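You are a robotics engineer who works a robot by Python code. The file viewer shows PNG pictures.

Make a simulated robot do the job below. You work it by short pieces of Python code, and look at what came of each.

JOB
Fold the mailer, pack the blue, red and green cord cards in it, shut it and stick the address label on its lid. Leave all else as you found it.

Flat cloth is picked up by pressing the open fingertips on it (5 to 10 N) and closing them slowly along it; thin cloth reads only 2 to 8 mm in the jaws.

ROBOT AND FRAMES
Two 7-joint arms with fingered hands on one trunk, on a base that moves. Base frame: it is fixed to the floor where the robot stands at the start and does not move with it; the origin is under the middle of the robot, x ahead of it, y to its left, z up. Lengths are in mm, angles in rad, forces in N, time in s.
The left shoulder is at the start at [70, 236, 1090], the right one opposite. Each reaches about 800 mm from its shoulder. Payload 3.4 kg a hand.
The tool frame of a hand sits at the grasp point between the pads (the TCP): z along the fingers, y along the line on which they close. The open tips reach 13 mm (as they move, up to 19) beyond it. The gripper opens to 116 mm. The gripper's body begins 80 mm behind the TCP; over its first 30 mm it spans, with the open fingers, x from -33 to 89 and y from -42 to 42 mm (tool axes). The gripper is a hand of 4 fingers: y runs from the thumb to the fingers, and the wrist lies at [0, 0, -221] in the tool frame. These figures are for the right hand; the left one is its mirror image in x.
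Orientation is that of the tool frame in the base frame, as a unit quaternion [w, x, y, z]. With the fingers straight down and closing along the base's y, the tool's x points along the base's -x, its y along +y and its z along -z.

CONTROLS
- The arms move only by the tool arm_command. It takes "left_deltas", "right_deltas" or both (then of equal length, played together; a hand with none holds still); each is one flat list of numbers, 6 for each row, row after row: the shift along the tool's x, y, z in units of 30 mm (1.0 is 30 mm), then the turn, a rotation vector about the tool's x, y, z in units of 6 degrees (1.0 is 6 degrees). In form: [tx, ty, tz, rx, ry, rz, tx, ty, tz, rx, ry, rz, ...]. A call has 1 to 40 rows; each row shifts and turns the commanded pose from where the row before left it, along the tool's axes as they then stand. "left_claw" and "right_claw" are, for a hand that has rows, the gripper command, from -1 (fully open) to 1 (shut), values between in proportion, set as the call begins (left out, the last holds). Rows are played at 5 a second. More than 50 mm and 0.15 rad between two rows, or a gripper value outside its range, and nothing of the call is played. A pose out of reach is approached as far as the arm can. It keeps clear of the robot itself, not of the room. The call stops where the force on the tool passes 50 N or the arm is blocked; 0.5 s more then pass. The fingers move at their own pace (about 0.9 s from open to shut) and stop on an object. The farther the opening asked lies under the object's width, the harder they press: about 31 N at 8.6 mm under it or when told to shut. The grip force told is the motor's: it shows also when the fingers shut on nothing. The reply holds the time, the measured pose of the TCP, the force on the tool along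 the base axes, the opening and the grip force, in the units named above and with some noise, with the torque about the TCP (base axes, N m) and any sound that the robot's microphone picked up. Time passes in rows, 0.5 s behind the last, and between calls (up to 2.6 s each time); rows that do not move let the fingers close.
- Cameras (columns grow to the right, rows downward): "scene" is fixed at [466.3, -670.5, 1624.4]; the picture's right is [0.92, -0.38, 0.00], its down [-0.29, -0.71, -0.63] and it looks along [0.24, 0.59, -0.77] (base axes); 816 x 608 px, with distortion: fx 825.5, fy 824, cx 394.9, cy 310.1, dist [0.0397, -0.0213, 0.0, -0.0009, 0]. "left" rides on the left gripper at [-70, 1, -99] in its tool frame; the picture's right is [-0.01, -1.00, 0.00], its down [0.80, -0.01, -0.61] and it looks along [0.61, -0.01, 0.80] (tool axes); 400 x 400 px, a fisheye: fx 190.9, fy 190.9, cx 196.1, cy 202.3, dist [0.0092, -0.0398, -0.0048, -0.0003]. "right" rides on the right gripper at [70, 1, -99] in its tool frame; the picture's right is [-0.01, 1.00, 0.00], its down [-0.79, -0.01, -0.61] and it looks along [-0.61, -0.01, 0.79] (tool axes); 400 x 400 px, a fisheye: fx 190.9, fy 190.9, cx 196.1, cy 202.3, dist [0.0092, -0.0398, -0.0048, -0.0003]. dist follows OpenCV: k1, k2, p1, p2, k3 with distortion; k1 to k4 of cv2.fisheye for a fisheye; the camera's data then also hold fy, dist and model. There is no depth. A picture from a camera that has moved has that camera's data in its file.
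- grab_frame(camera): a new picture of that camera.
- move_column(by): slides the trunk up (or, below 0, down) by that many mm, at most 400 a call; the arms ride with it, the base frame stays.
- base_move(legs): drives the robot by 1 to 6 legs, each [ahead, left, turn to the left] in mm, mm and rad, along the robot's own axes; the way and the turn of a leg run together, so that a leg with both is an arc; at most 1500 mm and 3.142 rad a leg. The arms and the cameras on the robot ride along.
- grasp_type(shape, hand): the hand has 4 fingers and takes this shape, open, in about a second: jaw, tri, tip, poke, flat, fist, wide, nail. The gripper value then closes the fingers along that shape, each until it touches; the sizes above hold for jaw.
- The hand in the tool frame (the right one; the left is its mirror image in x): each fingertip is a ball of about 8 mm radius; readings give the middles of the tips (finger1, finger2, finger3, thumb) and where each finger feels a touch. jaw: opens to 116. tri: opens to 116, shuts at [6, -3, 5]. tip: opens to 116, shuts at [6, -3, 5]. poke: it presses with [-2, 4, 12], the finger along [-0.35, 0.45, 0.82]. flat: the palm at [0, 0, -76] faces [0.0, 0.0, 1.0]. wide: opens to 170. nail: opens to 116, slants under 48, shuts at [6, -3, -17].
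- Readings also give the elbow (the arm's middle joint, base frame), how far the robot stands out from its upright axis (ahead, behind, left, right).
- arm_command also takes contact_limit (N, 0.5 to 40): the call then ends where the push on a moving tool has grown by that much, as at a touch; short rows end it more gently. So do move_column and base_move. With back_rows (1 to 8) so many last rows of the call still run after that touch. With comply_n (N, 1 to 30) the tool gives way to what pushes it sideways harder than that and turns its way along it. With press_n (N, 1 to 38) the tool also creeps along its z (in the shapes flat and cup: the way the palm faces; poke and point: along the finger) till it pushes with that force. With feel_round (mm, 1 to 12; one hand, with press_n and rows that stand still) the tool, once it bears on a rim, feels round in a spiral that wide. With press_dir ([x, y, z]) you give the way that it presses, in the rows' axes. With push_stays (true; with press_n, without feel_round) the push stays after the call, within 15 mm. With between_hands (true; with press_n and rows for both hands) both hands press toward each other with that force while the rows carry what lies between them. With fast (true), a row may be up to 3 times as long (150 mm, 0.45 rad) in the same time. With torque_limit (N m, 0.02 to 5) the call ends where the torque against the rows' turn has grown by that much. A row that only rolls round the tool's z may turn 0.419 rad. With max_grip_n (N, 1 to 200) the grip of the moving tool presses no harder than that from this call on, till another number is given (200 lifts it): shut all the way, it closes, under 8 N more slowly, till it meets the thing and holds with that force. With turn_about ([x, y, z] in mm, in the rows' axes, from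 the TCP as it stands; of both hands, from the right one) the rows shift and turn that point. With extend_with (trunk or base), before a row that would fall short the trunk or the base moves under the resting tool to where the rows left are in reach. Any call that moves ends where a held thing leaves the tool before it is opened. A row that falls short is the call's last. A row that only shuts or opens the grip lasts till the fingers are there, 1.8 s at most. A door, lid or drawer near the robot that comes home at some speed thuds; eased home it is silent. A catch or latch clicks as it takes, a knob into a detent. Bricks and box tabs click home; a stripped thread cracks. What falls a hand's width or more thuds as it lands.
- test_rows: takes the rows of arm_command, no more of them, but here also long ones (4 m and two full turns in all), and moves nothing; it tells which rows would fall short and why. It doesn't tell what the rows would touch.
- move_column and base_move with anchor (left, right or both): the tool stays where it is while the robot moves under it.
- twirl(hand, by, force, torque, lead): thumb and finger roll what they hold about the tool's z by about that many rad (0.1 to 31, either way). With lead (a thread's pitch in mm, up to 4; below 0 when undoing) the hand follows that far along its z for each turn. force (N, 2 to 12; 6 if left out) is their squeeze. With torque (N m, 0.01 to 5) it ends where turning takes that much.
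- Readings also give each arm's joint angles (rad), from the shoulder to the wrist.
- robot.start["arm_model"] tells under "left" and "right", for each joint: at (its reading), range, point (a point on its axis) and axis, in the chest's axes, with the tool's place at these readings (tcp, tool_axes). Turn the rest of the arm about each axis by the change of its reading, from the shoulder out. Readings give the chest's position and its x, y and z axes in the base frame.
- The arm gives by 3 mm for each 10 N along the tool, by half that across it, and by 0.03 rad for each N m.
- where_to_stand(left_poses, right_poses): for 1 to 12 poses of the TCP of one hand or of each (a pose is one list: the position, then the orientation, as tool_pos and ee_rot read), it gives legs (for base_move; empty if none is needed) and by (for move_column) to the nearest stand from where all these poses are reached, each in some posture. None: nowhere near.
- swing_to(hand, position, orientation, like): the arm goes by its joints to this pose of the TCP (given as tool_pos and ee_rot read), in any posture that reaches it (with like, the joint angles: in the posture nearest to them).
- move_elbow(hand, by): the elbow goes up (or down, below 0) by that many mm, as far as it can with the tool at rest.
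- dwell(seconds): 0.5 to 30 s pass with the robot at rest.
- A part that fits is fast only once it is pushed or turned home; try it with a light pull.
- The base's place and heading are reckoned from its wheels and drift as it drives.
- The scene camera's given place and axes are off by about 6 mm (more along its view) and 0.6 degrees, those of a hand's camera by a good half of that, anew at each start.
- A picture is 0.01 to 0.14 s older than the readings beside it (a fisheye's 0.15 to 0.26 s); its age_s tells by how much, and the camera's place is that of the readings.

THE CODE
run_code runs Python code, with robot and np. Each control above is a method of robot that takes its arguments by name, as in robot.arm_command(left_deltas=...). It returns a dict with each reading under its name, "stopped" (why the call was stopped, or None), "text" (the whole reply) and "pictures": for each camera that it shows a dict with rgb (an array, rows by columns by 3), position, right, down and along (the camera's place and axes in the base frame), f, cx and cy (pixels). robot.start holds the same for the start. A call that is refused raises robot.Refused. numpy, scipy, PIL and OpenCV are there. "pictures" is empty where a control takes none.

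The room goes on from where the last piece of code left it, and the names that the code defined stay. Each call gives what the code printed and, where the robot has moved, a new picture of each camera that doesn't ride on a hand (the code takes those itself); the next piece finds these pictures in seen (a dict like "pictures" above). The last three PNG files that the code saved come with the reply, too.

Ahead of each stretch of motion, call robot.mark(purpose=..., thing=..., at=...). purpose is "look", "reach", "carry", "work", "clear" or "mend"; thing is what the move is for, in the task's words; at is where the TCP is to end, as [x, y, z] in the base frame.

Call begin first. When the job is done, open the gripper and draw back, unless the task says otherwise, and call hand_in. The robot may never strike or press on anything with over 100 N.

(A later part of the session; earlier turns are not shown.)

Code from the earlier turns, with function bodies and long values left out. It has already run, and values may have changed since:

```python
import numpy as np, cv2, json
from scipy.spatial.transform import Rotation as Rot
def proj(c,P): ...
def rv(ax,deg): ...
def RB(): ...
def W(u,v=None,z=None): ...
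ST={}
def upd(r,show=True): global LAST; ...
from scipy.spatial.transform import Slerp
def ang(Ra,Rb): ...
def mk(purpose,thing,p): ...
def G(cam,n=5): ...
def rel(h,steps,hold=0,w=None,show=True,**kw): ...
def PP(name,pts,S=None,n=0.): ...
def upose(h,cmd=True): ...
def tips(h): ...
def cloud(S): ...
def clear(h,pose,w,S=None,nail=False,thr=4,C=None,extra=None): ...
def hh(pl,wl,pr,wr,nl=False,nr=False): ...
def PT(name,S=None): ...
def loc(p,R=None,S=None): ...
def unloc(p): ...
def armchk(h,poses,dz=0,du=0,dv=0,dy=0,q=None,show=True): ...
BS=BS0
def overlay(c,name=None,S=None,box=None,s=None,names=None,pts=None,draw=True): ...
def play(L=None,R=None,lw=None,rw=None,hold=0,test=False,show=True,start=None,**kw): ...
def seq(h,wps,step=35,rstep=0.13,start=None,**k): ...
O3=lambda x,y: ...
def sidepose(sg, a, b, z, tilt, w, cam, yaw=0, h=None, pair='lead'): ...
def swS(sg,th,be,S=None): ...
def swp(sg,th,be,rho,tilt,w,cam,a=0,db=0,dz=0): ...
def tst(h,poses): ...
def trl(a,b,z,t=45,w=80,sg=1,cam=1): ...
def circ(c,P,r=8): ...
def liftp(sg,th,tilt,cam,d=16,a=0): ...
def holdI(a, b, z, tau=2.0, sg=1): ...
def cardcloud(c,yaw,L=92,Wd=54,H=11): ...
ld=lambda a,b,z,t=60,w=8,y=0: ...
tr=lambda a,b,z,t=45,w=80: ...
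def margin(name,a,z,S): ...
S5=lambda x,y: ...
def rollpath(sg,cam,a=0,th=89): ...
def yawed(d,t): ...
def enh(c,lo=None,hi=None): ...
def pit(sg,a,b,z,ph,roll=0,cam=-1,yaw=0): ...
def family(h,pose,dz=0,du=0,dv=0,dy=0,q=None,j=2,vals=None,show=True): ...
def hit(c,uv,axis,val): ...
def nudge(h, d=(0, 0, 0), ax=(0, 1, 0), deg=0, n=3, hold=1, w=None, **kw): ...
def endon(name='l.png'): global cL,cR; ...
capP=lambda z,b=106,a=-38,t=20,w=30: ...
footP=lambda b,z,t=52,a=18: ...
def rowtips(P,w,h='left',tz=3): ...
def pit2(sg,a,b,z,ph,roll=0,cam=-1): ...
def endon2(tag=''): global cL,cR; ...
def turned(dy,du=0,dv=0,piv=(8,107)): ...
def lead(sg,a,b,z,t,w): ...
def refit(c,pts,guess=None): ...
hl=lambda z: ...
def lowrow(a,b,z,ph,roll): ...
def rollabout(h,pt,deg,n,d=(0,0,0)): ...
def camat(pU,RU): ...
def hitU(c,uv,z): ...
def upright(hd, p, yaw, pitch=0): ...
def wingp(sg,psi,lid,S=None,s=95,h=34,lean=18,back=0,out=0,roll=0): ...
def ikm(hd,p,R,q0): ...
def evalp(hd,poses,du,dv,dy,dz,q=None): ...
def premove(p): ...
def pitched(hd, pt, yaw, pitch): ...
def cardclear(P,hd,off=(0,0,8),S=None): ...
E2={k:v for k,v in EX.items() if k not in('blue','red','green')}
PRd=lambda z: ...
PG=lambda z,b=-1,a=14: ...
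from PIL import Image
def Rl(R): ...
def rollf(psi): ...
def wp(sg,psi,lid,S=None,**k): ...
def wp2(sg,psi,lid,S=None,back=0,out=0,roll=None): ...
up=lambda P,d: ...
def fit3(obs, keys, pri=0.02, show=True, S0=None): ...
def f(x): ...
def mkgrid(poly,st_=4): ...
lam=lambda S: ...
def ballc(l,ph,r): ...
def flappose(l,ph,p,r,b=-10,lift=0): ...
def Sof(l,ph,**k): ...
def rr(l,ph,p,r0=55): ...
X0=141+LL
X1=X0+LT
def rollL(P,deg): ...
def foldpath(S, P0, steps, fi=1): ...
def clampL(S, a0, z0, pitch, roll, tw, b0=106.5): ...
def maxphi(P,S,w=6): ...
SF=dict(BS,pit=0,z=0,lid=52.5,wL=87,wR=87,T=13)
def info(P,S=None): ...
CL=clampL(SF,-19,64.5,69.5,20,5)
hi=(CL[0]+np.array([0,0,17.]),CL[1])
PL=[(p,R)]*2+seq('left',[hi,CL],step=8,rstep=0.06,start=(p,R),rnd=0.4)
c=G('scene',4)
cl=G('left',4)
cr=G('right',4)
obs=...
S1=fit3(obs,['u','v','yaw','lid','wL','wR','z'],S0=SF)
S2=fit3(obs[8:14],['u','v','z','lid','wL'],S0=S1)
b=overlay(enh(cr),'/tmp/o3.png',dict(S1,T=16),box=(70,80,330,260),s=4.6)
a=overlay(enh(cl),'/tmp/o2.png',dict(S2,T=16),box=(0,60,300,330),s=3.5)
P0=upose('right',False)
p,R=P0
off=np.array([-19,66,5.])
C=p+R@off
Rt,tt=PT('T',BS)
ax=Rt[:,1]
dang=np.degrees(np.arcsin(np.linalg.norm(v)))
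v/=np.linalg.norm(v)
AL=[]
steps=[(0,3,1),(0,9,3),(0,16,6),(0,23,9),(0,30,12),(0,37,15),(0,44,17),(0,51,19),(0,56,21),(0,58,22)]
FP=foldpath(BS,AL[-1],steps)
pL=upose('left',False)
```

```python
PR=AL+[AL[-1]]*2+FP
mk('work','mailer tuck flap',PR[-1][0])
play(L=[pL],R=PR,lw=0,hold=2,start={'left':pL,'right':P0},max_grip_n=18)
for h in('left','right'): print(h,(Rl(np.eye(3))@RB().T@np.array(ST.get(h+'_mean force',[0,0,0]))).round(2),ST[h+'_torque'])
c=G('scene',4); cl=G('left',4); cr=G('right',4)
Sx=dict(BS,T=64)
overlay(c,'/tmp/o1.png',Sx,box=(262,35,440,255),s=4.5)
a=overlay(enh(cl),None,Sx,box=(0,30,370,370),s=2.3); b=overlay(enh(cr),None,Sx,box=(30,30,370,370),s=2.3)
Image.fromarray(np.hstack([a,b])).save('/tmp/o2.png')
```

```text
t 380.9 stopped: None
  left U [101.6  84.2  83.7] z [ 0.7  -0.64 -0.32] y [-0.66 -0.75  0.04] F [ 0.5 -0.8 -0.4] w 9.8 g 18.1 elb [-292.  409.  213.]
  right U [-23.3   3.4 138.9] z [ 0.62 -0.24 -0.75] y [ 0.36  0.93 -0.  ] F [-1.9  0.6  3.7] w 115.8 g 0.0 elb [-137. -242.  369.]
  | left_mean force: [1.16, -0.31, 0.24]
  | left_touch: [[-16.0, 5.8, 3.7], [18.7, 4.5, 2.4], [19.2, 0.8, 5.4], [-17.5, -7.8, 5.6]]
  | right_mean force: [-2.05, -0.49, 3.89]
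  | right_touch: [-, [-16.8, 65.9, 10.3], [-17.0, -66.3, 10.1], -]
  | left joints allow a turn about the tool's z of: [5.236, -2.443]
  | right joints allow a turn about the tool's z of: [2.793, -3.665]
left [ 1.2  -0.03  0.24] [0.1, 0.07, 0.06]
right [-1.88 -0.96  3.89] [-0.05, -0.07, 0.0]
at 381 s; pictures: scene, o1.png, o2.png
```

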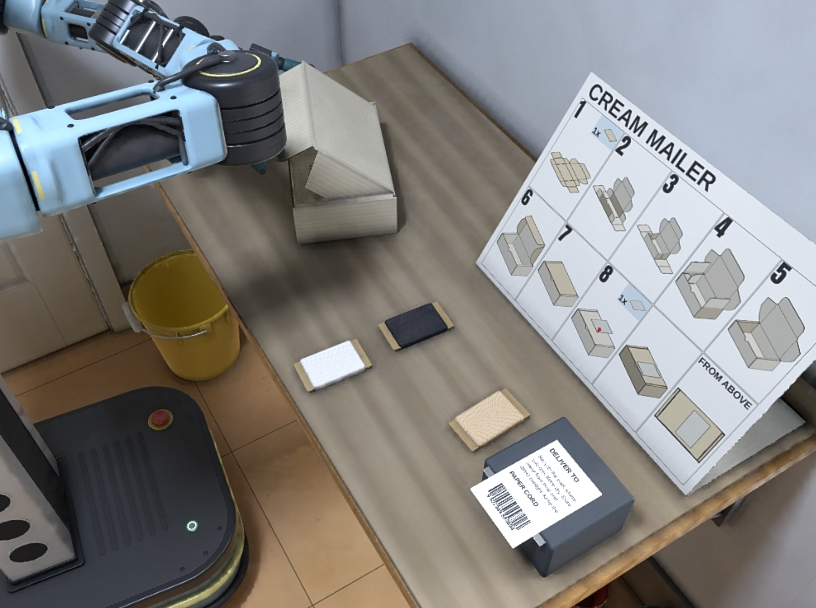

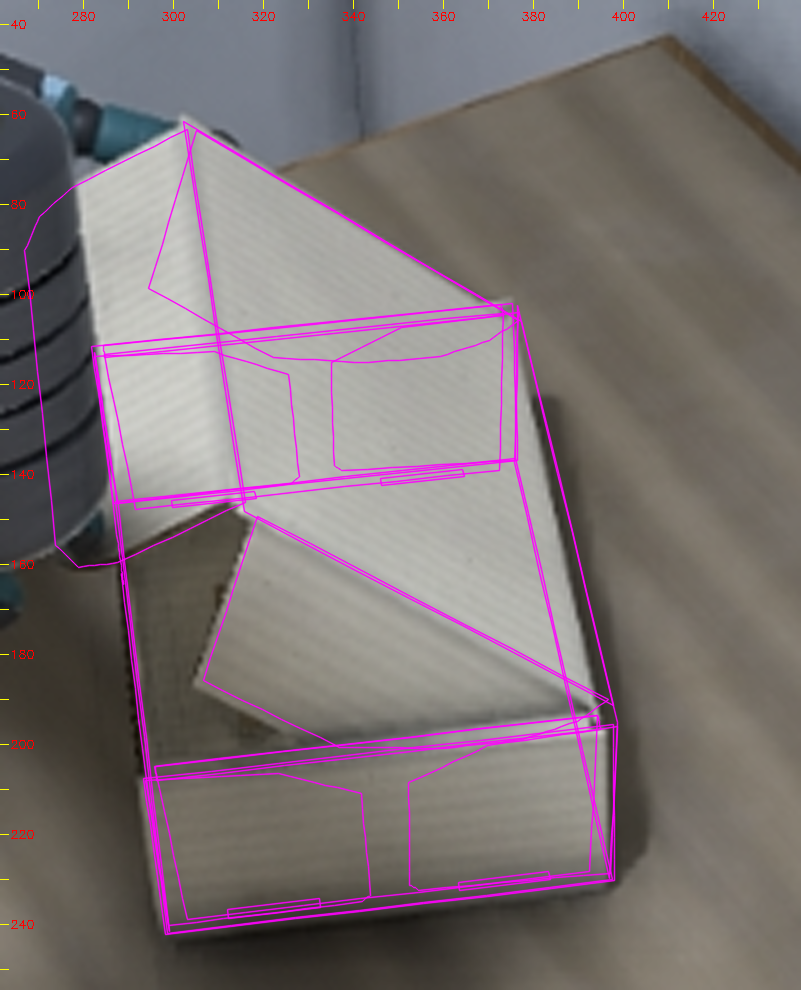

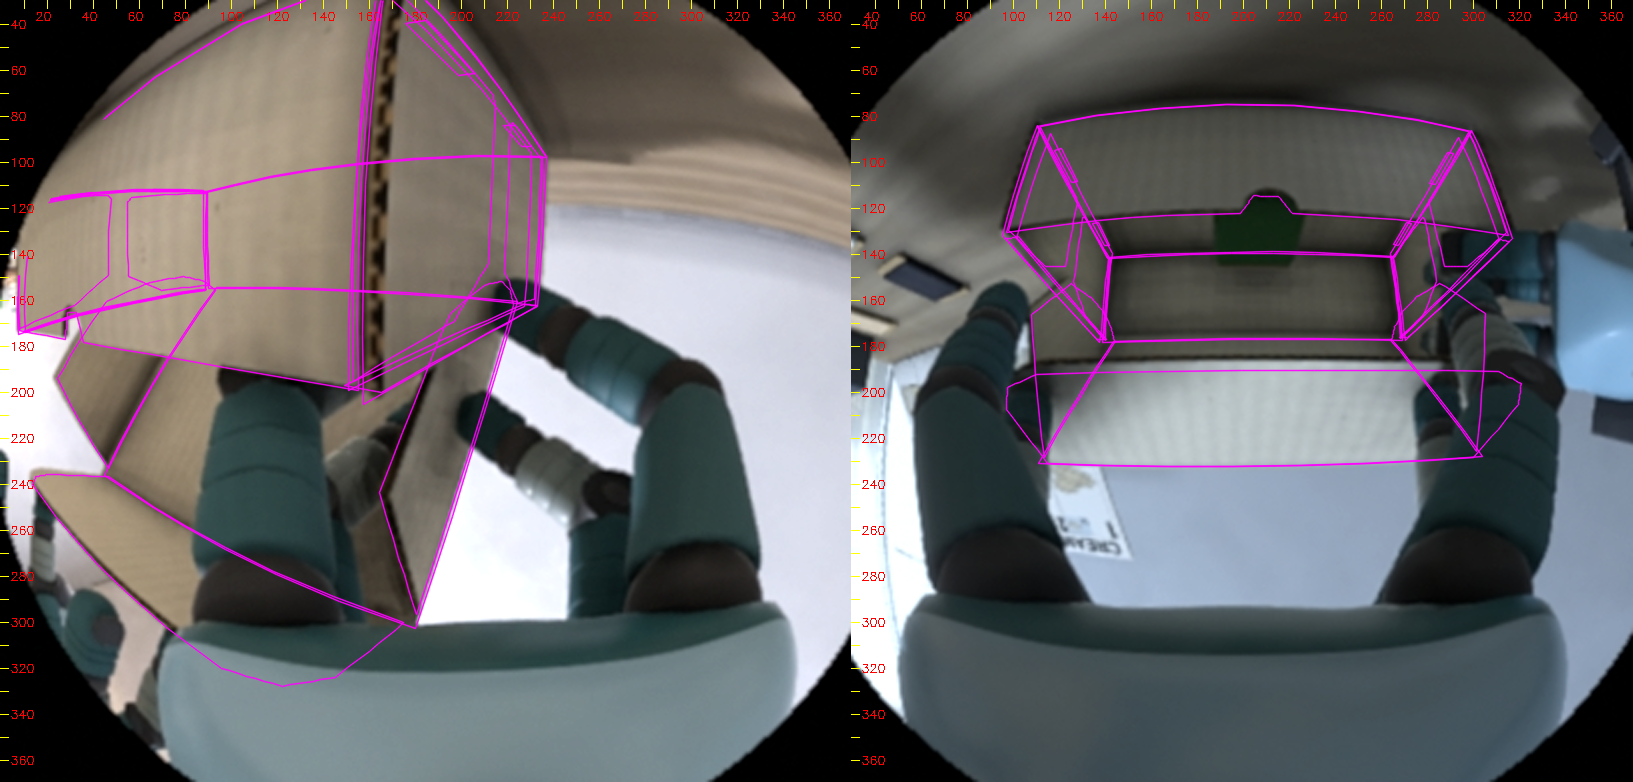

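```python
BS.update(T=67,lid=52.8)
P0=upose('right',False)
Rt,tt=PT('T',BS); print(((tips('right')-tt)@Rt-[X0,0,0]).round(1).tolist())
ES=foldpath(BS,P0,[(0,-5,-1.5),(0,-13,-4),(0,-19,-6),(0,-21,-6.5)])
S50=dict(BS,T=50,lid=53.5)
def locz(p,R=None): q,Q=loc(p,R); return q+np.array([0,0,BS['z']]),Q
p,R=upose('left',False); print(unloc(p).round())
upz=lambda P,d:(P[0]+np.array([0,0,d]),P[1])
HP=upz(sidepose(1,-10,113,78,25,116,-1),2); HPh=upz(sidepose(1,-10,117,93,25,116,-1),2)
sl=Slerp([0,1],Rot.from_matrix([R,HP[1]])); print(np.degrees(ang(R,HP[1])))
B1=(loc((-42,113,102))[0],R)
B2=(loc((-70,124,110))[0],R)
B3=(loc((-78,172,116))[0],sl(0.15).as_matrix())
B4=(loc((-38,205,106))[0],sl(0.72).as_matrix())
P1=seq('left',[B1,B2,B3],step=22,start=(p,R),rnd=0.3)
for P in P1: print(unloc(P[0]).round(),clear('left',P,36,S50,thr=14,extra=E2)[:4],hh(P,36,ES[-1],116))
P2=seq('left',[B4,HPh],step=26,start=B3,rnd=0.6)
for i,P in enumerate(P2):
    w=min(116,36+26*(i+1)); print(unloc(P[0]).round(),w,clear('left',P,w,S50,thr=20,extra=E2)[:3],hh(P,w,ES[-1],116))
print(tst('left',P1+P2+[HP])); q=armchk('left',(P1+P2+[HP])[::2])
```

```text
[[86.3, 52.9, -1.0], [48.8, 53.4, -9.1], [49.4, -80.5, -10.7], [85.8, -79.4, -0.9]]
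[-13. 108.  84.]
71.86922316257457
[-21. 109.  89.] [(3.6, 'F', 'f1m'), (4.1, 'F', 'f1p'), (5.7, 'T', 'body'), (8.6, 'wL', 'f1d')] (36.0, 'f2d')
[-37. 112.  99.] [(2.8, 'T', 'f2p'), (6.6, 'wL', 'f2d'), (7.4, 'wL', 'f1d'), (8.1, 'F', 'f1m')] (25.3, 'f2d')
[-54. 118. 105.] [(0.9, 'T', 'f2p'), (1.9, 'T', 'f2m'), (4.2, 'wL', 'f2d'), (8.5, 'wL', 'f1d')] (19.4, 'f1d')
[-69. 126. 110.] [(4.8, 'T', 'f2m'), (8.8, 'T', 'f2d'), (10.9, 'T', 'f2p')] (21.3, 'f1d')
[-73. 144. 112.] [] (39.2, 'f1d')
[-76. 163. 115.] [] (58.6, 'f1d')
[-78. 172. 116.] [] (68.4, 'f1d')
[-75. 175. 115.] 62 [] (68.2, 'f1d')
[-68. 180. 114.] 88 [] (65.3, 'f2d')
[-61. 186. 112.] 114 [] (63.1, 'f2d')
[-55. 191. 110.] 116 [] (70.8, 'f2d')
[-48. 197. 109.] 116 [] (79.3, 'f1d')
[-41. 202. 107.] 116 [] (84.3, 'f2d')
[-34. 201. 100.] 116 [] (86.7, 'f2d')
[-24. 192.  89.] 116 [] (86.5, 'f2d')
[-15. 183.  77.] 116 [(12.4, 'wL', 'f1d'), (12.7, 'wL', 'f2d')] (89.1, 'f2d')
[-10. 179.  72.] 116 [(8.1, 'wL', 'f1d'), (8.4, 'wL', 'f2d'), (16.1, 'oL', 'f1d')] (91.7, 'f2d')
every row is in reach
  e 0.0 [ 0.04  0.89 -0.53  1.93 -2.32  0.22  1.56] elb [-298.  413.  214.] wr [-60. 229. 161.]
  e 0.0 [-0.13  0.98 -0.38  2.06 -2.33  0.21  1.61] elb [-323.  435.  234.] wr [-88. 249. 177.]
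  e 0.0 [-0.2   1.18 -0.33  2.11 -2.21  0.18  1.67] elb [-320.  463.  281.] wr [-91. 279. 199.]
  e 0.0 [-0.11  1.36 -0.39  2.09 -1.83  0.19  1.5 ] elb [-304.  476.  325.] wr [-75. 304. 222.]
  e 0.0 [ 0.08  1.28 -0.42  2.02 -1.73  0.51  1.49] elb [-291.  468.  308.] wr [-42. 302. 248.]
  e 0.0 [ 0.35  1.13 -0.51  1.86 -1.7   0.91  1.54] elb [-258.  447.  283.] wr [  8. 298. 276.]
  e 0.0 [ 0.61  0.97 -0.61  1.63 -1.69  1.26  1.57] elb [-213.  416.  272.] wr [ 65. 292. 294.]
  e 0.0 [ 0.83  0.76 -0.73  1.33 -1.73  1.49  1.59] elb [-164.  368.  269.] wr [122. 264. 288.]
  e 0.0 [ 0.97  0.57 -0.81  1.01 -1.76  1.62  1.57] elb [-129.  319.  277.] wr [164. 237. 272.]
at 381 s; pictures: scene
```

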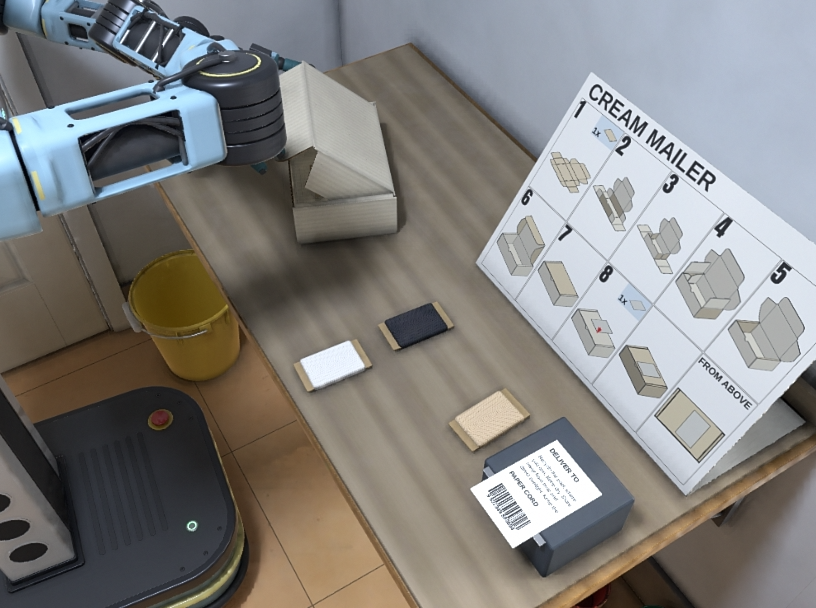

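```python
S45=dict(BS,T=44,lid=53.2); C45=cloud(S45); C45={k:C45[k] for k in('F','T','lid','wL','sL','oL','iL')}
def mc(P,w,C=C45):
    x=clear('left',P,w,None,thr=30,C=C); return x[0] if x else (30,'','')
for w in(30,):
  for a in(-20,-30,-40,-50,-60,-70,-80):
    best=max(((mc((loc((a,b,z))[0],R),w),b,z) for b in range(106,132,3) for z in range(86,116,3)),key=lambda t:t[0][0]); print(w,a,best)
  for b in(130,140,150,160):
    print(b,[(z,mc((loc((-74,b,z))[0],R),w)) for z in(104,108,112)])
```

```text
30 -20 ((6.8, 'T', 'body'), 106, 92)
30 -30 ((7.7, 'T', 'f2p'), 106, 98)
30 -40 ((6.9, 'wL', 'f2d'), 109, 101)
30 -50 ((7.9, 'F', 'f1d'), 106, 101)
30 -60 ((7.7, 'F', 'f1d'), 106, 104)
30 -70 ((12.6, 'oL', 'f1d'), 130, 110)
30 -80 ((16.5, 'T', 'f2m'), 130, 110)
130 [(104, (8.9, 'oL', 'f1d')), (108, (12.3, 'oL', 'f1d')), (112, (12.8, 'T', 'f2m'))]
140 [(104, (10.3, 'oL', 'f1d')), (108, (13.5, 'oL', 'f1d')), (112, (16.9, 'oL', 'f1d'))]
150 [(104, (16.1, 'oL', 'f1d')), (108, (18.6, 'oL', 'f1d')), (112, (21.4, 'oL', 'f1d'))]
160 [(104, (23.9, 'oL', 'f1d')), (108, (25.9, 'oL', 'f1d')), (112, (28.2, 'oL', 'f1d'))]
at 381 s; pictures: none, as the robot has not moved
```

```python
ES=foldpath(BS,P0,[(0,-5,-1.5),(0,-14,-4),(0,-22,-6.5),(0,-26,-7.5)])
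mk('work','mailer tuck flap',ES[-1][0])
play(R=ES,start={'right':P0})
p,R=upose('left',False)
wps=[(loc((-22,107,92.5))[0],R),(loc((-40,108,101))[0],R),(loc((-61,111,105.5))[0],R),(loc((-73,131,110))[0],R),(loc((-76,172,116))[0],sl(0.15).as_matrix())]
P1=[(p,R)]*2+seq('left',wps,step=17,start=(p,R),rnd=0.3)
mk('clear','mailer lid wing',wps[-1][0])
play(L=P1,lw=32,start={'left':(p,R)})
c=G('scene',3); overlay(c,'/tmp/o0.png',S45,box=(262,35,440,255),s=4.5)
cl=G('left',3); cr=G('right',3)
a=overlay(enh(cl),None,S45,box=(0,30,370,370),s=2.3); b=overlay(enh(cr),None,S45,box=(30,30,370,370),s=2.3)
Image.fromarray(np.hstack([a,b])).save('/tmp/o2.png')
```

```text
t 382.3 stopped: None
  left U [101.5  84.3  83.9] z [ 0.7  -0.64 -0.32] y [-0.66 -0.75  0.04] F [ 0.5 -0.5  0.5] w 9.6 g 18.0 elb [-294.  407.  212.]
  right U [-27.8   4.6 162.8] z [ 0.52 -0.2  -0.83] y [ 0.36  0.93 -0.  ] F [-0.  -0.1  2.8] w 115.3 g 0.0 elb [-136. -255.  375.]
  | left_touch: [[-16.5, 5.6, 5.2], [18.2, 5.6, 2.2], [19.1, 0.5, 5.1], [-18.1, -8.2, 5.6]]
  | right_touch: [-, [-14.1, 68.3, 10.7], -, -]
  | right joints allow a turn about the tool's z of: [2.793, -3.665]
t 385.8 stopped: None
  left U [ 64.3 167.6 117. ] z [ 0.63 -0.61 -0.48] y [-0.64 -0.76  0.12] F [ 1.  -0.2 -0.3] w 32.3 g 0.0 elb [-300.  475.  343.]
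  right U [-27.8   4.7 162.8] z [ 0.52 -0.21 -0.83] y [ 0.36  0.93 -0.01] F [-0.8 -0.1  2.4] w 115.9 g 0.1 elb [-135. -256.  376.]
  | right_touch: [-, [-14.2, 69.2, 11.0], [-15.9, -66.1, 11.2], -]
  | left joints allow a turn about the tool's z of: [5.585, -2.269]
at 386 s; pictures: scene, o0.png, o2.png
```

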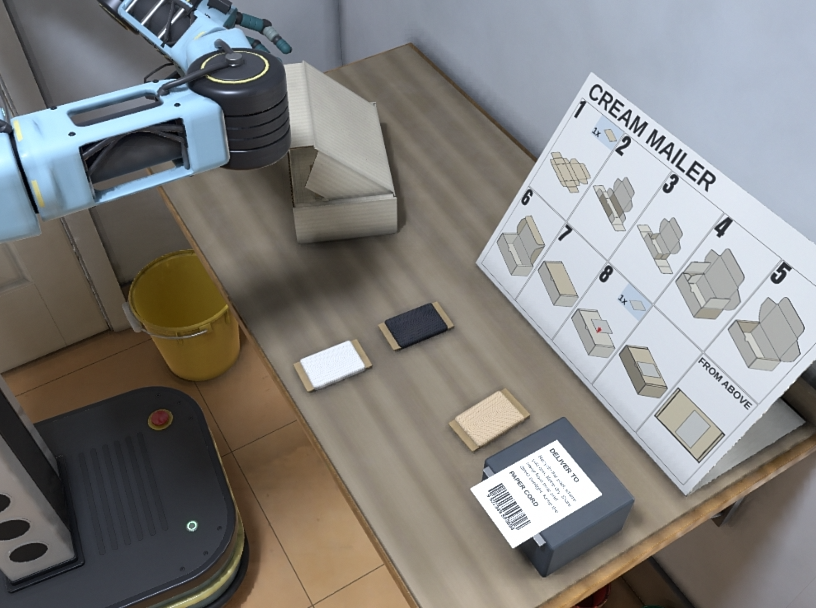

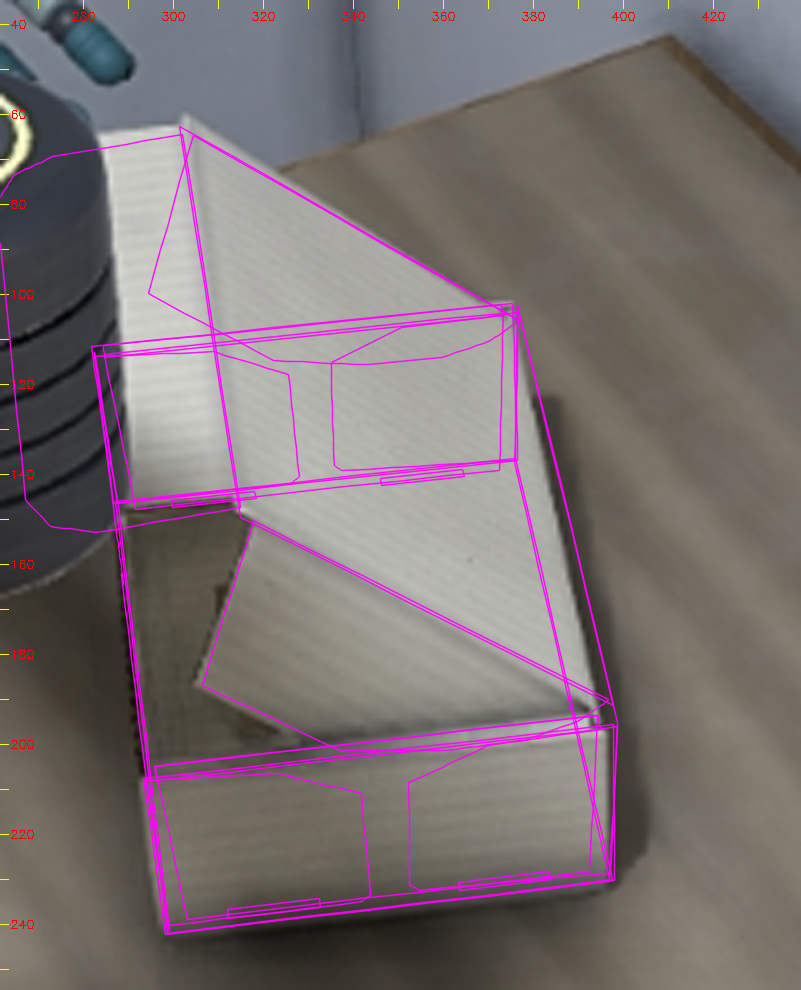

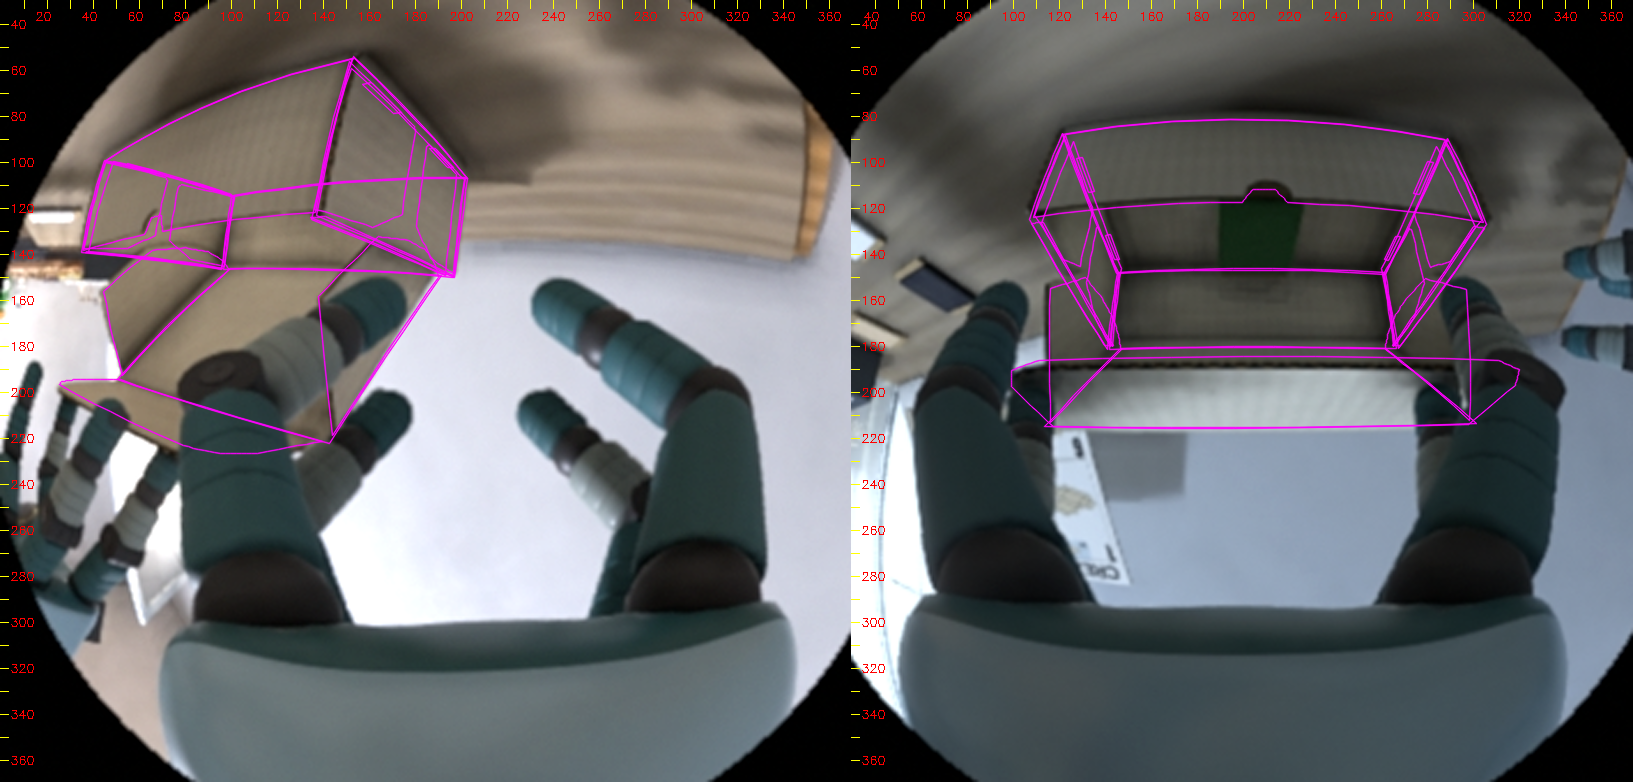

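```python
BS.update(T=41,lid=52.5)
P2=seq('left',[B4,HPh],step=28,rstep=0.14,rnd=0.6)
print(tst('left',P2))
mk('reach','mailer left wall',HPh[0])
play(L=P2,lw=116)
c=G('scene',3); cl=G('left',4)
overlay(c,'/tmp/o1.png',BS,box=(262,20,440,255),s=4)
a=overlay(enh(cl),None,BS,box=(20,40,260,330),s=3.2); b=overlay(enh(cl),None,BS,box=(20,40,260,330),s=3.2,draw=False)
Image.fromarray(np.hstack([a,b])).save('/tmp/o2.png')
Rb,tb=PT('base',BS); print(((tips('left')-tb)@Rb).round(1).tolist())
```

```text
every row is in reach
t 388.2 stopped: None
  left U [128.4 151.6  71.1] z [-0.16 -0.39 -0.91] y [-0.33 -0.84  0.42] F [-0.2 -0.5  1. ] w 116.1 g 0.1 elb [-130.  327.  284.]
  right U [-27.7   4.8 162.7] z [ 0.52 -0.2  -0.83] y [ 0.36  0.93 -0.  ] F [1.4 0.  1.4] w 115.8 g 0.0 elb [-134. -253.  375.]
  | right_touch: [-, [-14.1, 67.5, 9.3], [-14.5, -65.1, 11.0], -]
  | left joints allow a turn about the tool's z of: [4.538, -1.396]
[[-31.4, 117.7, 92.0], [6.0, 118.4, 92.4], [7.0, 237.5, 36.1], [-31.4, 237.7, 36.2]]
at 388 s; pictures: scene, o1.png, o2.png
```

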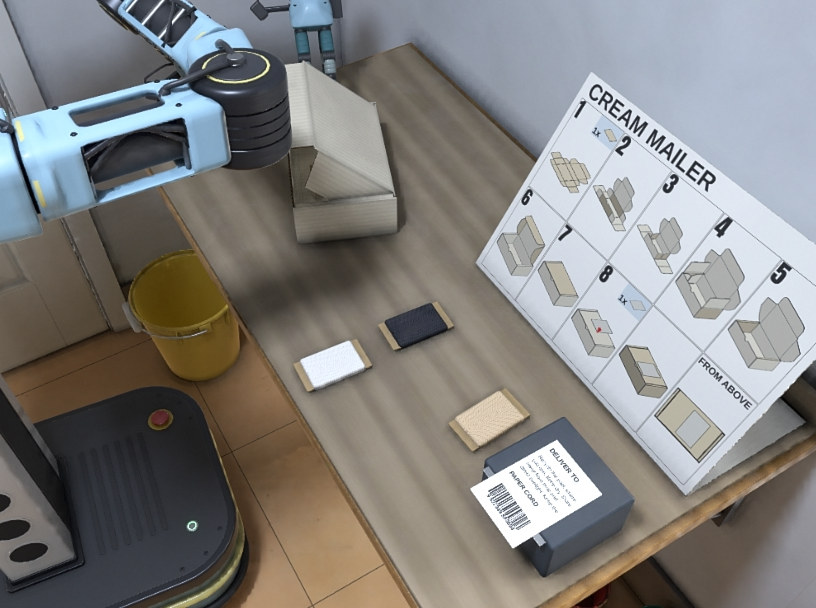

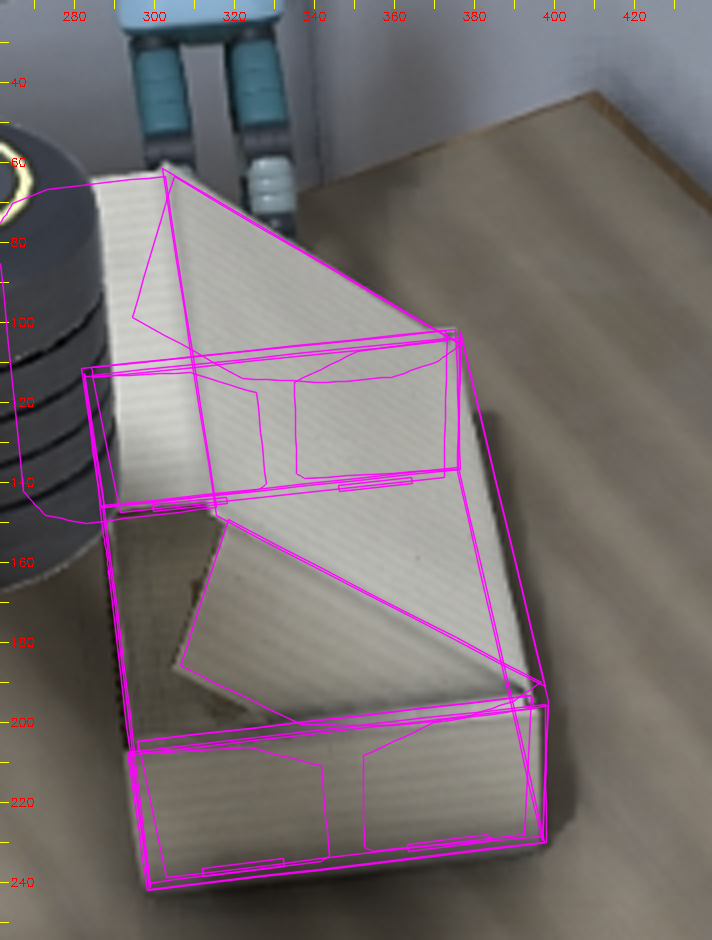

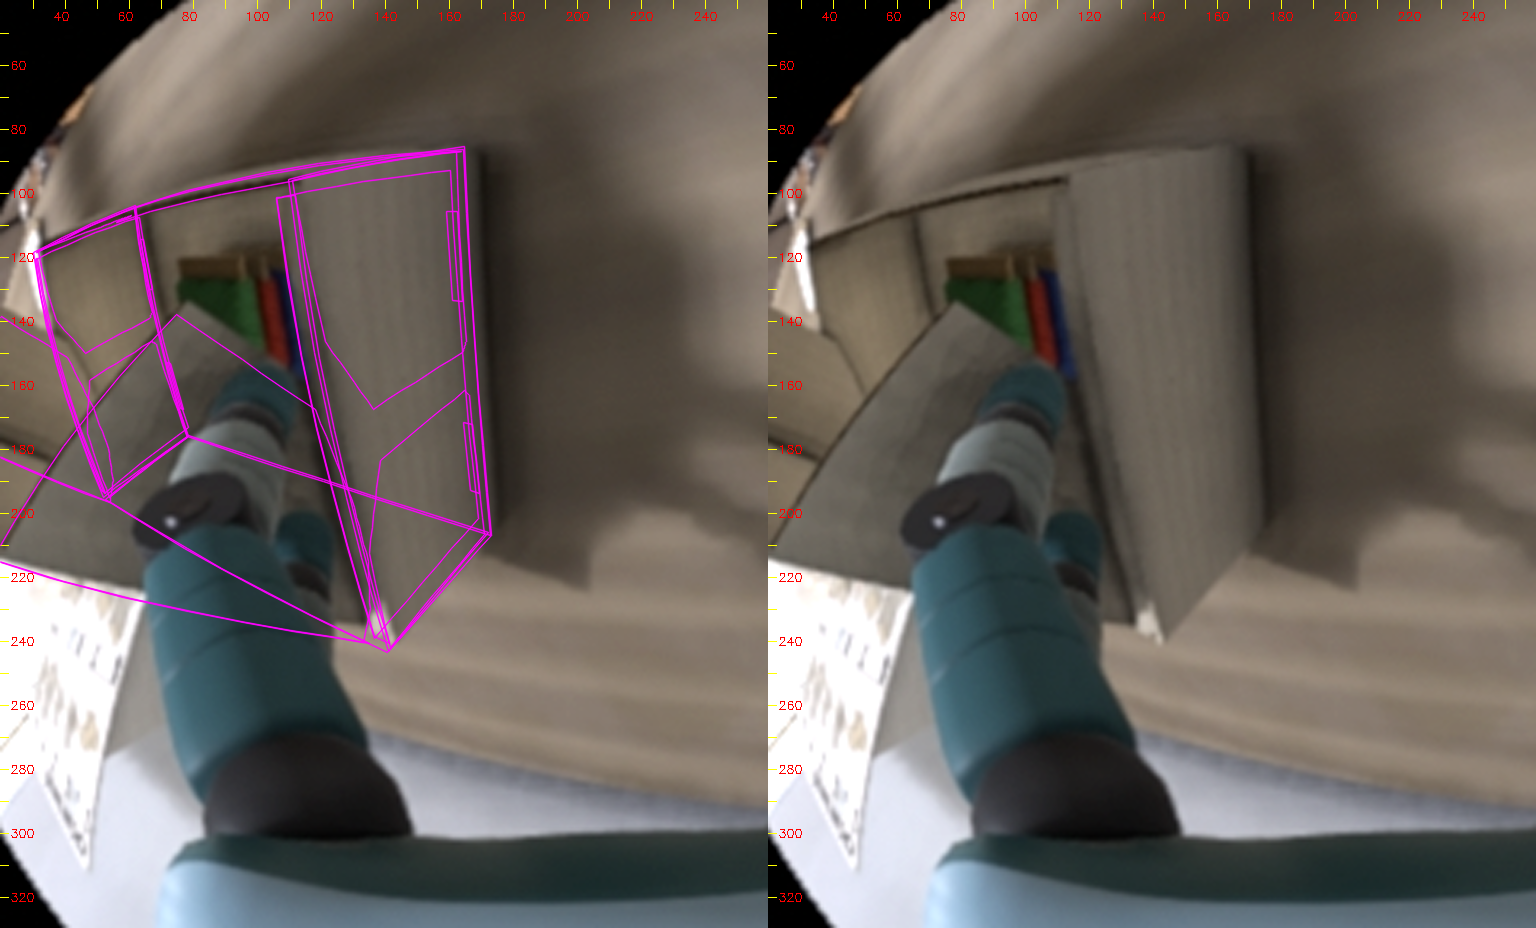

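```python
Q=rv((0,0,1),BS['yaw'])
steps=[Q@np.array(s,float) for s in[(0,-2.8,-4),(0,-2.2,-5),(0,0,-4),(0,0,-4),(0,0,-4),(0,1.2,-2.5),(0,1.2,-2.5)]]
mk('work','mailer left wall',upose('left')[0]+sum(steps))
rel('left',steps,contact_limit=3,back_rows=2)
r=upd(robot.dwell(seconds=0.5),show=False)
for h in('left','right'): print(h,(Q.T@RB().T@np.array(ST[h+'_mean force'])).round(2),ST[h+'_torque'],ST.get(h+'_touch'))
Rb,tb=PT('base',BS); print(((tips('left')-tb)@Rb).round(1).tolist())
c=G('scene',3); cl=G('left',4)
overlay(c,'/tmp/o1.png',BS,box=(262,20,440,255),s=4)
a=overlay(enh(cl),None,BS,box=(20,40,260,330),s=3.2); b=overlay(enh(cl),None,BS,box=(20,40,260,330),s=3.2,draw=False)
Image.fromarray(np.hstack([a,b])).save('/tmp/o2.png')
```

```text
t 390.1 stopped: stopped in row 7 (left hand): the force on the tool changed by as much as was asked; the commanded pose now lies on the row's line, as far along as the tool got
  left U [127.9 145.4  53.1] z [-0.16 -0.4  -0.9 ] y [-0.33 -0.84  0.43] F [0.4 2.  2.4] w 116.2 g 0.1 elb [-134.  319.  275.]
  right U [-27.8   4.8 162.7] z [ 0.52 -0.2  -0.83] y [ 0.36  0.93 -0.  ] F [-0.6 -0.3  0.6] w 115.9 g 0.1 elb [-135. -257.  374.]
  | left_touch: [[-18.2, 68.8, 11.5], [19.6, 65.1, 11.7], -, -]
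  | right_touch: [-, [-15.3, 66.0, 11.1], -, -]
  | left joints allow a turn about the tool's z of: [4.538, -1.396]
  | stopped in row 7 (left hand): the force on the tool changed by as much as was asked; the commanded pose now lies on the row's line, as far along as the tool got
left [-0.32  2.51  2.45] [-0.18, 0.06, -0.03] [[-18.0, 69.3, 11.7], [18.0, 65.0, 12.8], None, None]
right [-0.08 -0.15  0.79] [0.0, 0.0, -0.02] [None, [-14.6, 67.1, 10.2], [-14.0, -65.1, 11.0], None]
[[-29.3, 111.7, 74.5], [9.0, 111.5, 74.9], [9.4, 231.0, 18.0], [-29.0, 231.3, 18.0]]
at 391 s; pictures: scene, o1.png, o2.png
```

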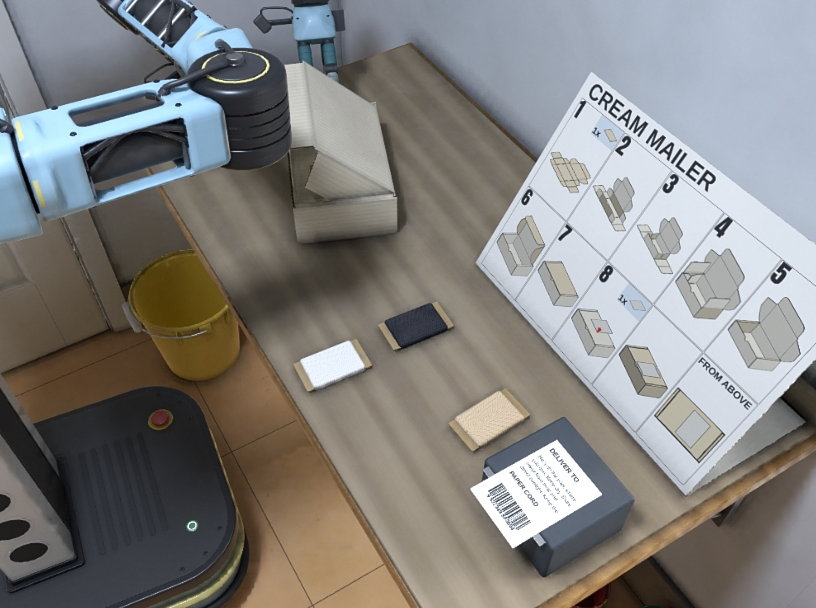

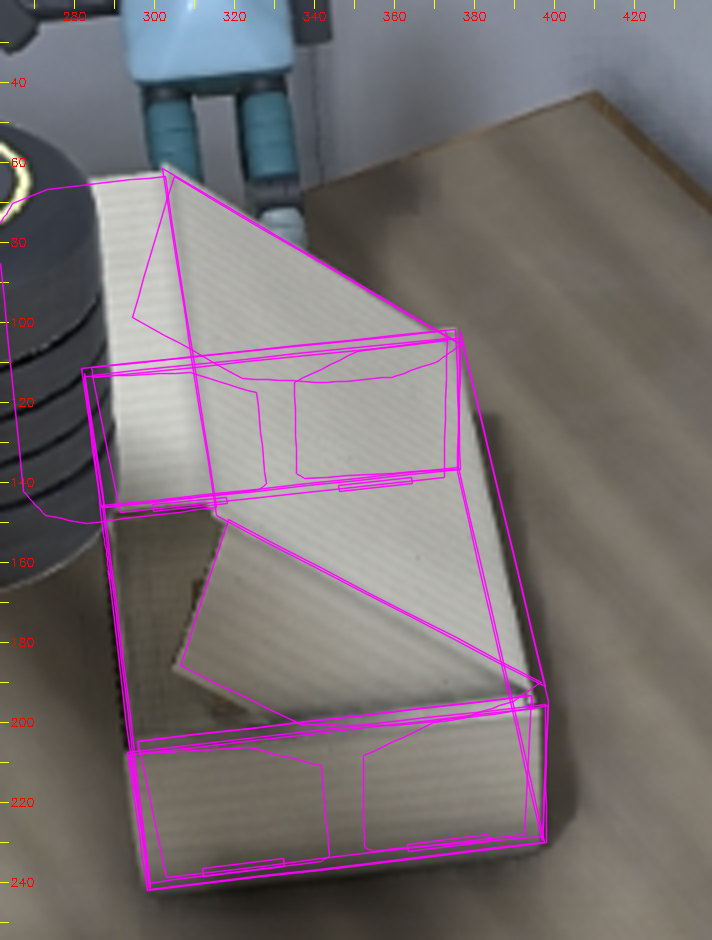

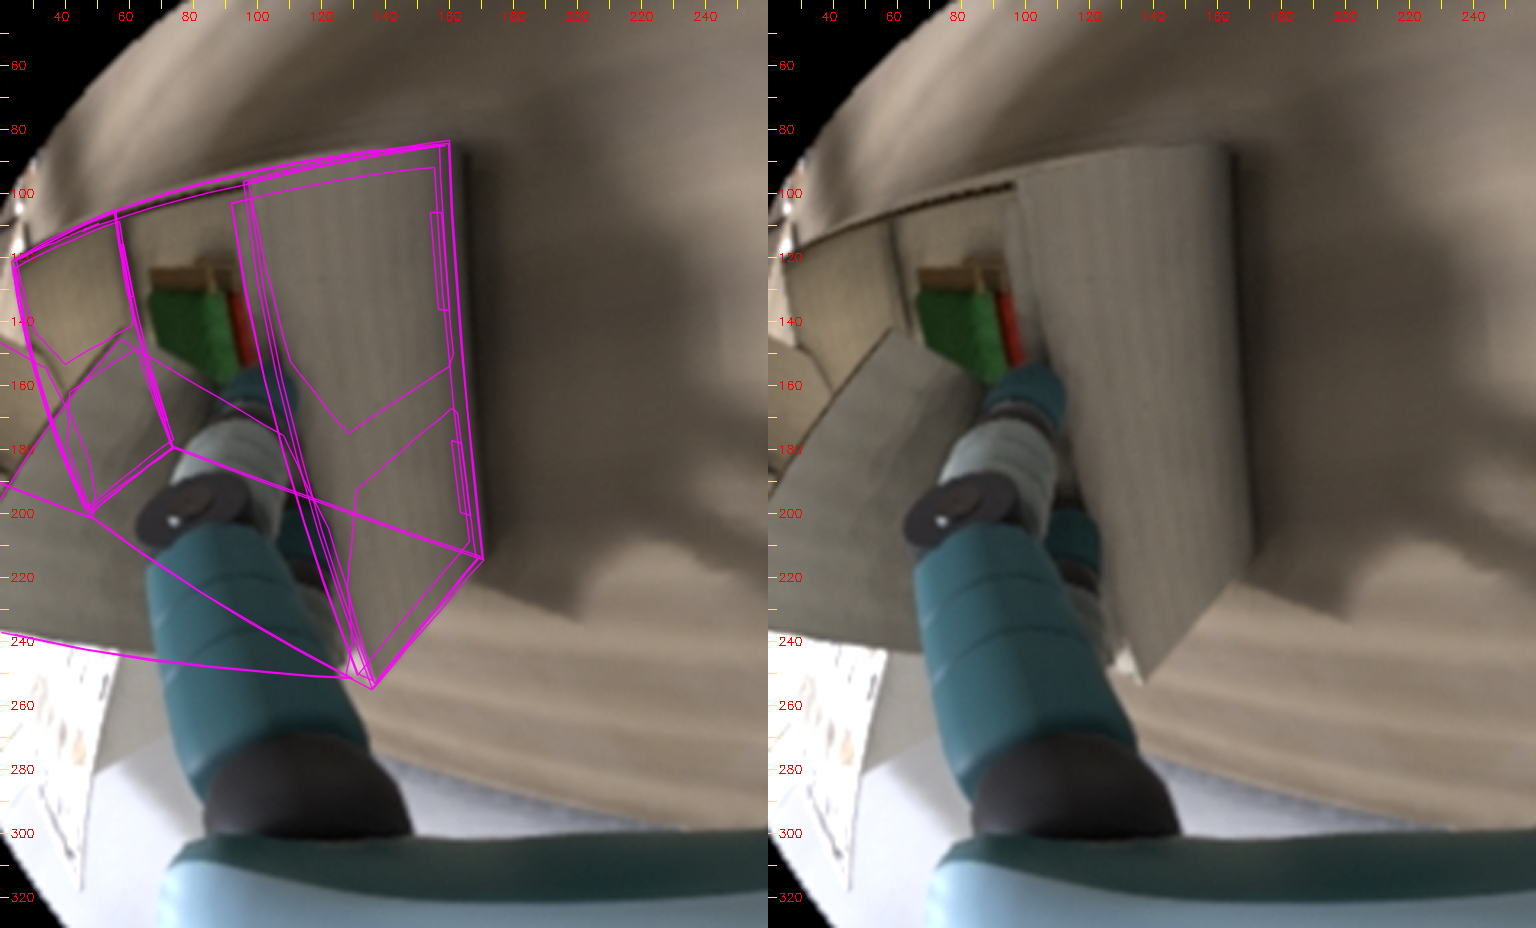

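```python
BS.update(T=39.5,lid=53.0)
P0=upose('right',False); pL=upose('left',False)
Rt,tt=PT('T',BS); print(((tips('right')-tt)@Rt-[X0,0,0]).round(1).tolist(),lam(BS))
steps=[(0,0,0),(0,0,0),(0,4,1),(0,12,3),(0,20,5),(0,28,7.5),(0,36,10.5),(-0.5,44,14),(-1.5,51,17.5),(-3,57,20.5),(-4.5,62,23),(-6,66,25),(-7,68,26)]
FP=foldpath(BS,P0,steps)
for P,s_1 in zip(FP[2:],steps[2:]):
    S=dict(BS,T=BS['T']+s_1[1],lid=BS['lid']-s_1[0]); print(S['T'],round(lam(S),1),unloc(P[0]).round(),'tip',unloc(PP('T',[(X1,0)],S)[0])[[0,2]].round(1),clear('right',P,116,S,thr=8)[:4])
print(tst('right',FP))
PL=[(pL[0]+Q@np.array(d),pL[1]) for d in((0,1.8,-3.),(0,3.6,-6.))]
mk('work','mailer tuck flap',FP[-1][0])
play(L=PL,R=FP,hold=2,start={'left':pL,'right':P0})
for h in('left','right'): print(h,(Q.T@RB().T@np.array(ST[h+'_mean force'])).round(2),ST[h+'_torque'])
Sx=dict(S,T=S['T']-3)
c=G('scene',4); cl=G('left',4); cr=G('right',4)
overlay(c,'/tmp/o1.png',Sx,box=(262,35,440,255),s=4.5)
a=overlay(enh(cl),None,Sx,box=(0,30,370,370),s=2.3); b=overlay(enh(cr),None,Sx,box=(30,30,370,370),s=2.3)
Image.fromarray(np.hstack([a,b])).save('/tmp/o2.png')
```

```text
[[83.4, 52.5, 13.2], [51.8, 52.9, -8.4], [50.6, -79.1, -8.5], [83.0, -79.8, 12.6]] 39.5
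43.5 39.5 [-104.  -13.  159.] tip [-96.5 156.7] [(-1.3, 'T', 'f2d'), (-0.5, 'T', 'f3d')]
51.5 39.5 [-103.  -13.  151.] tip [-95.3 148.1] [(-1.1, 'T', 'f2d'), (-0.5, 'T', 'f3d')]
59.5 39.5 [-101.  -13.  144.] tip [-92.9 139.7] [(-1.3, 'T', 'f2d'), (-0.7, 'T', 'f3d')]
67.5 39.5 [-98. -13. 137.] tip [-89.4 131.8] [(-1.4, 'T', 'f2d'), (-0.7, 'T', 'f3d')]
75.5 39.5 [-94. -13. 130.] tip [-84.7 124.4] [(-1.4, 'T', 'f2d'), (-0.7, 'T', 'f3d')]
83.5 39.0 [-90. -13. 122.] tip [-79.5 116.3] [(-1.3, 'T', 'f2d'), (-0.6, 'T', 'f3d')]
90.5 38.0 [-86. -13. 115.] tip [-74.6 108.6] [(-1.1, 'T', 'f2d'), (-0.7, 'T', 'f3d')]
96.5 36.5 [-83. -13. 108.] tip [-70.  101.1] [(-1.2, 'T', 'f2d'), (-0.9, 'T', 'f3d')]
101.5 35.0 [-80. -13. 101.] tip [-65.9  94.9] [(-1.3, 'T', 'f2d'), (-1.0, 'T', 'f3d')]
105.5 33.5 [-78. -13.  96.] tip [-62.4  89.7] [(-1.4, 'T', 'f2d'), (-1.0, 'T', 'f3d'), (3.9, 'F', 'f1d'), (4.5, 'F', 'thd')]
107.5 32.5 [-77. -13.  93.] tip [-60.6  86.6] [(-1.4, 'T', 'f2d'), (-1.0, 'T', 'f3d'), (1.0, 'F', 'f1d'), (1.5, 'F', 'thd')]
every row is in reach
t 394.2 stopped: None
  left U [128.8 147.3  49.3] z [-0.15 -0.4  -0.9 ] y [-0.33 -0.84  0.43] F [1.2 2.9 3. ] w 115.8 g 0.1 elb [-131.  318.  277.]
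  right U [-3.3 -5.6 93.2] z [ 0.81 -0.31 -0.5 ] y [0.36 0.93 0.  ] F [-3.3  0.1  2.2] w 115.6 g 0.0 elb [-143. -207.  340.]
  | left_mean force: [0.98, 1.69, 4.71]
  | left_touch: [[-18.6, 72.3, 10.2], [17.3, 71.6, 10.4], -, -]
  | right_mean force: [-2.99, 0.01, 2.39]
  | right_touch: [-, [-19.5, 67.8, 11.1], -, -]
  | left joints allow a turn about the tool's z of: [4.538, -1.396]
  | right joints allow a turn about the tool's z of: [3.142, -1.571]
left [0.55 1.87 4.71] [-0.31, 0.02, 0.08]
right [-2.91 -0.7   2.39] [0.12, -0.08, 0.13]
at 394 s; pictures: scene, o1.png, o2.png
```

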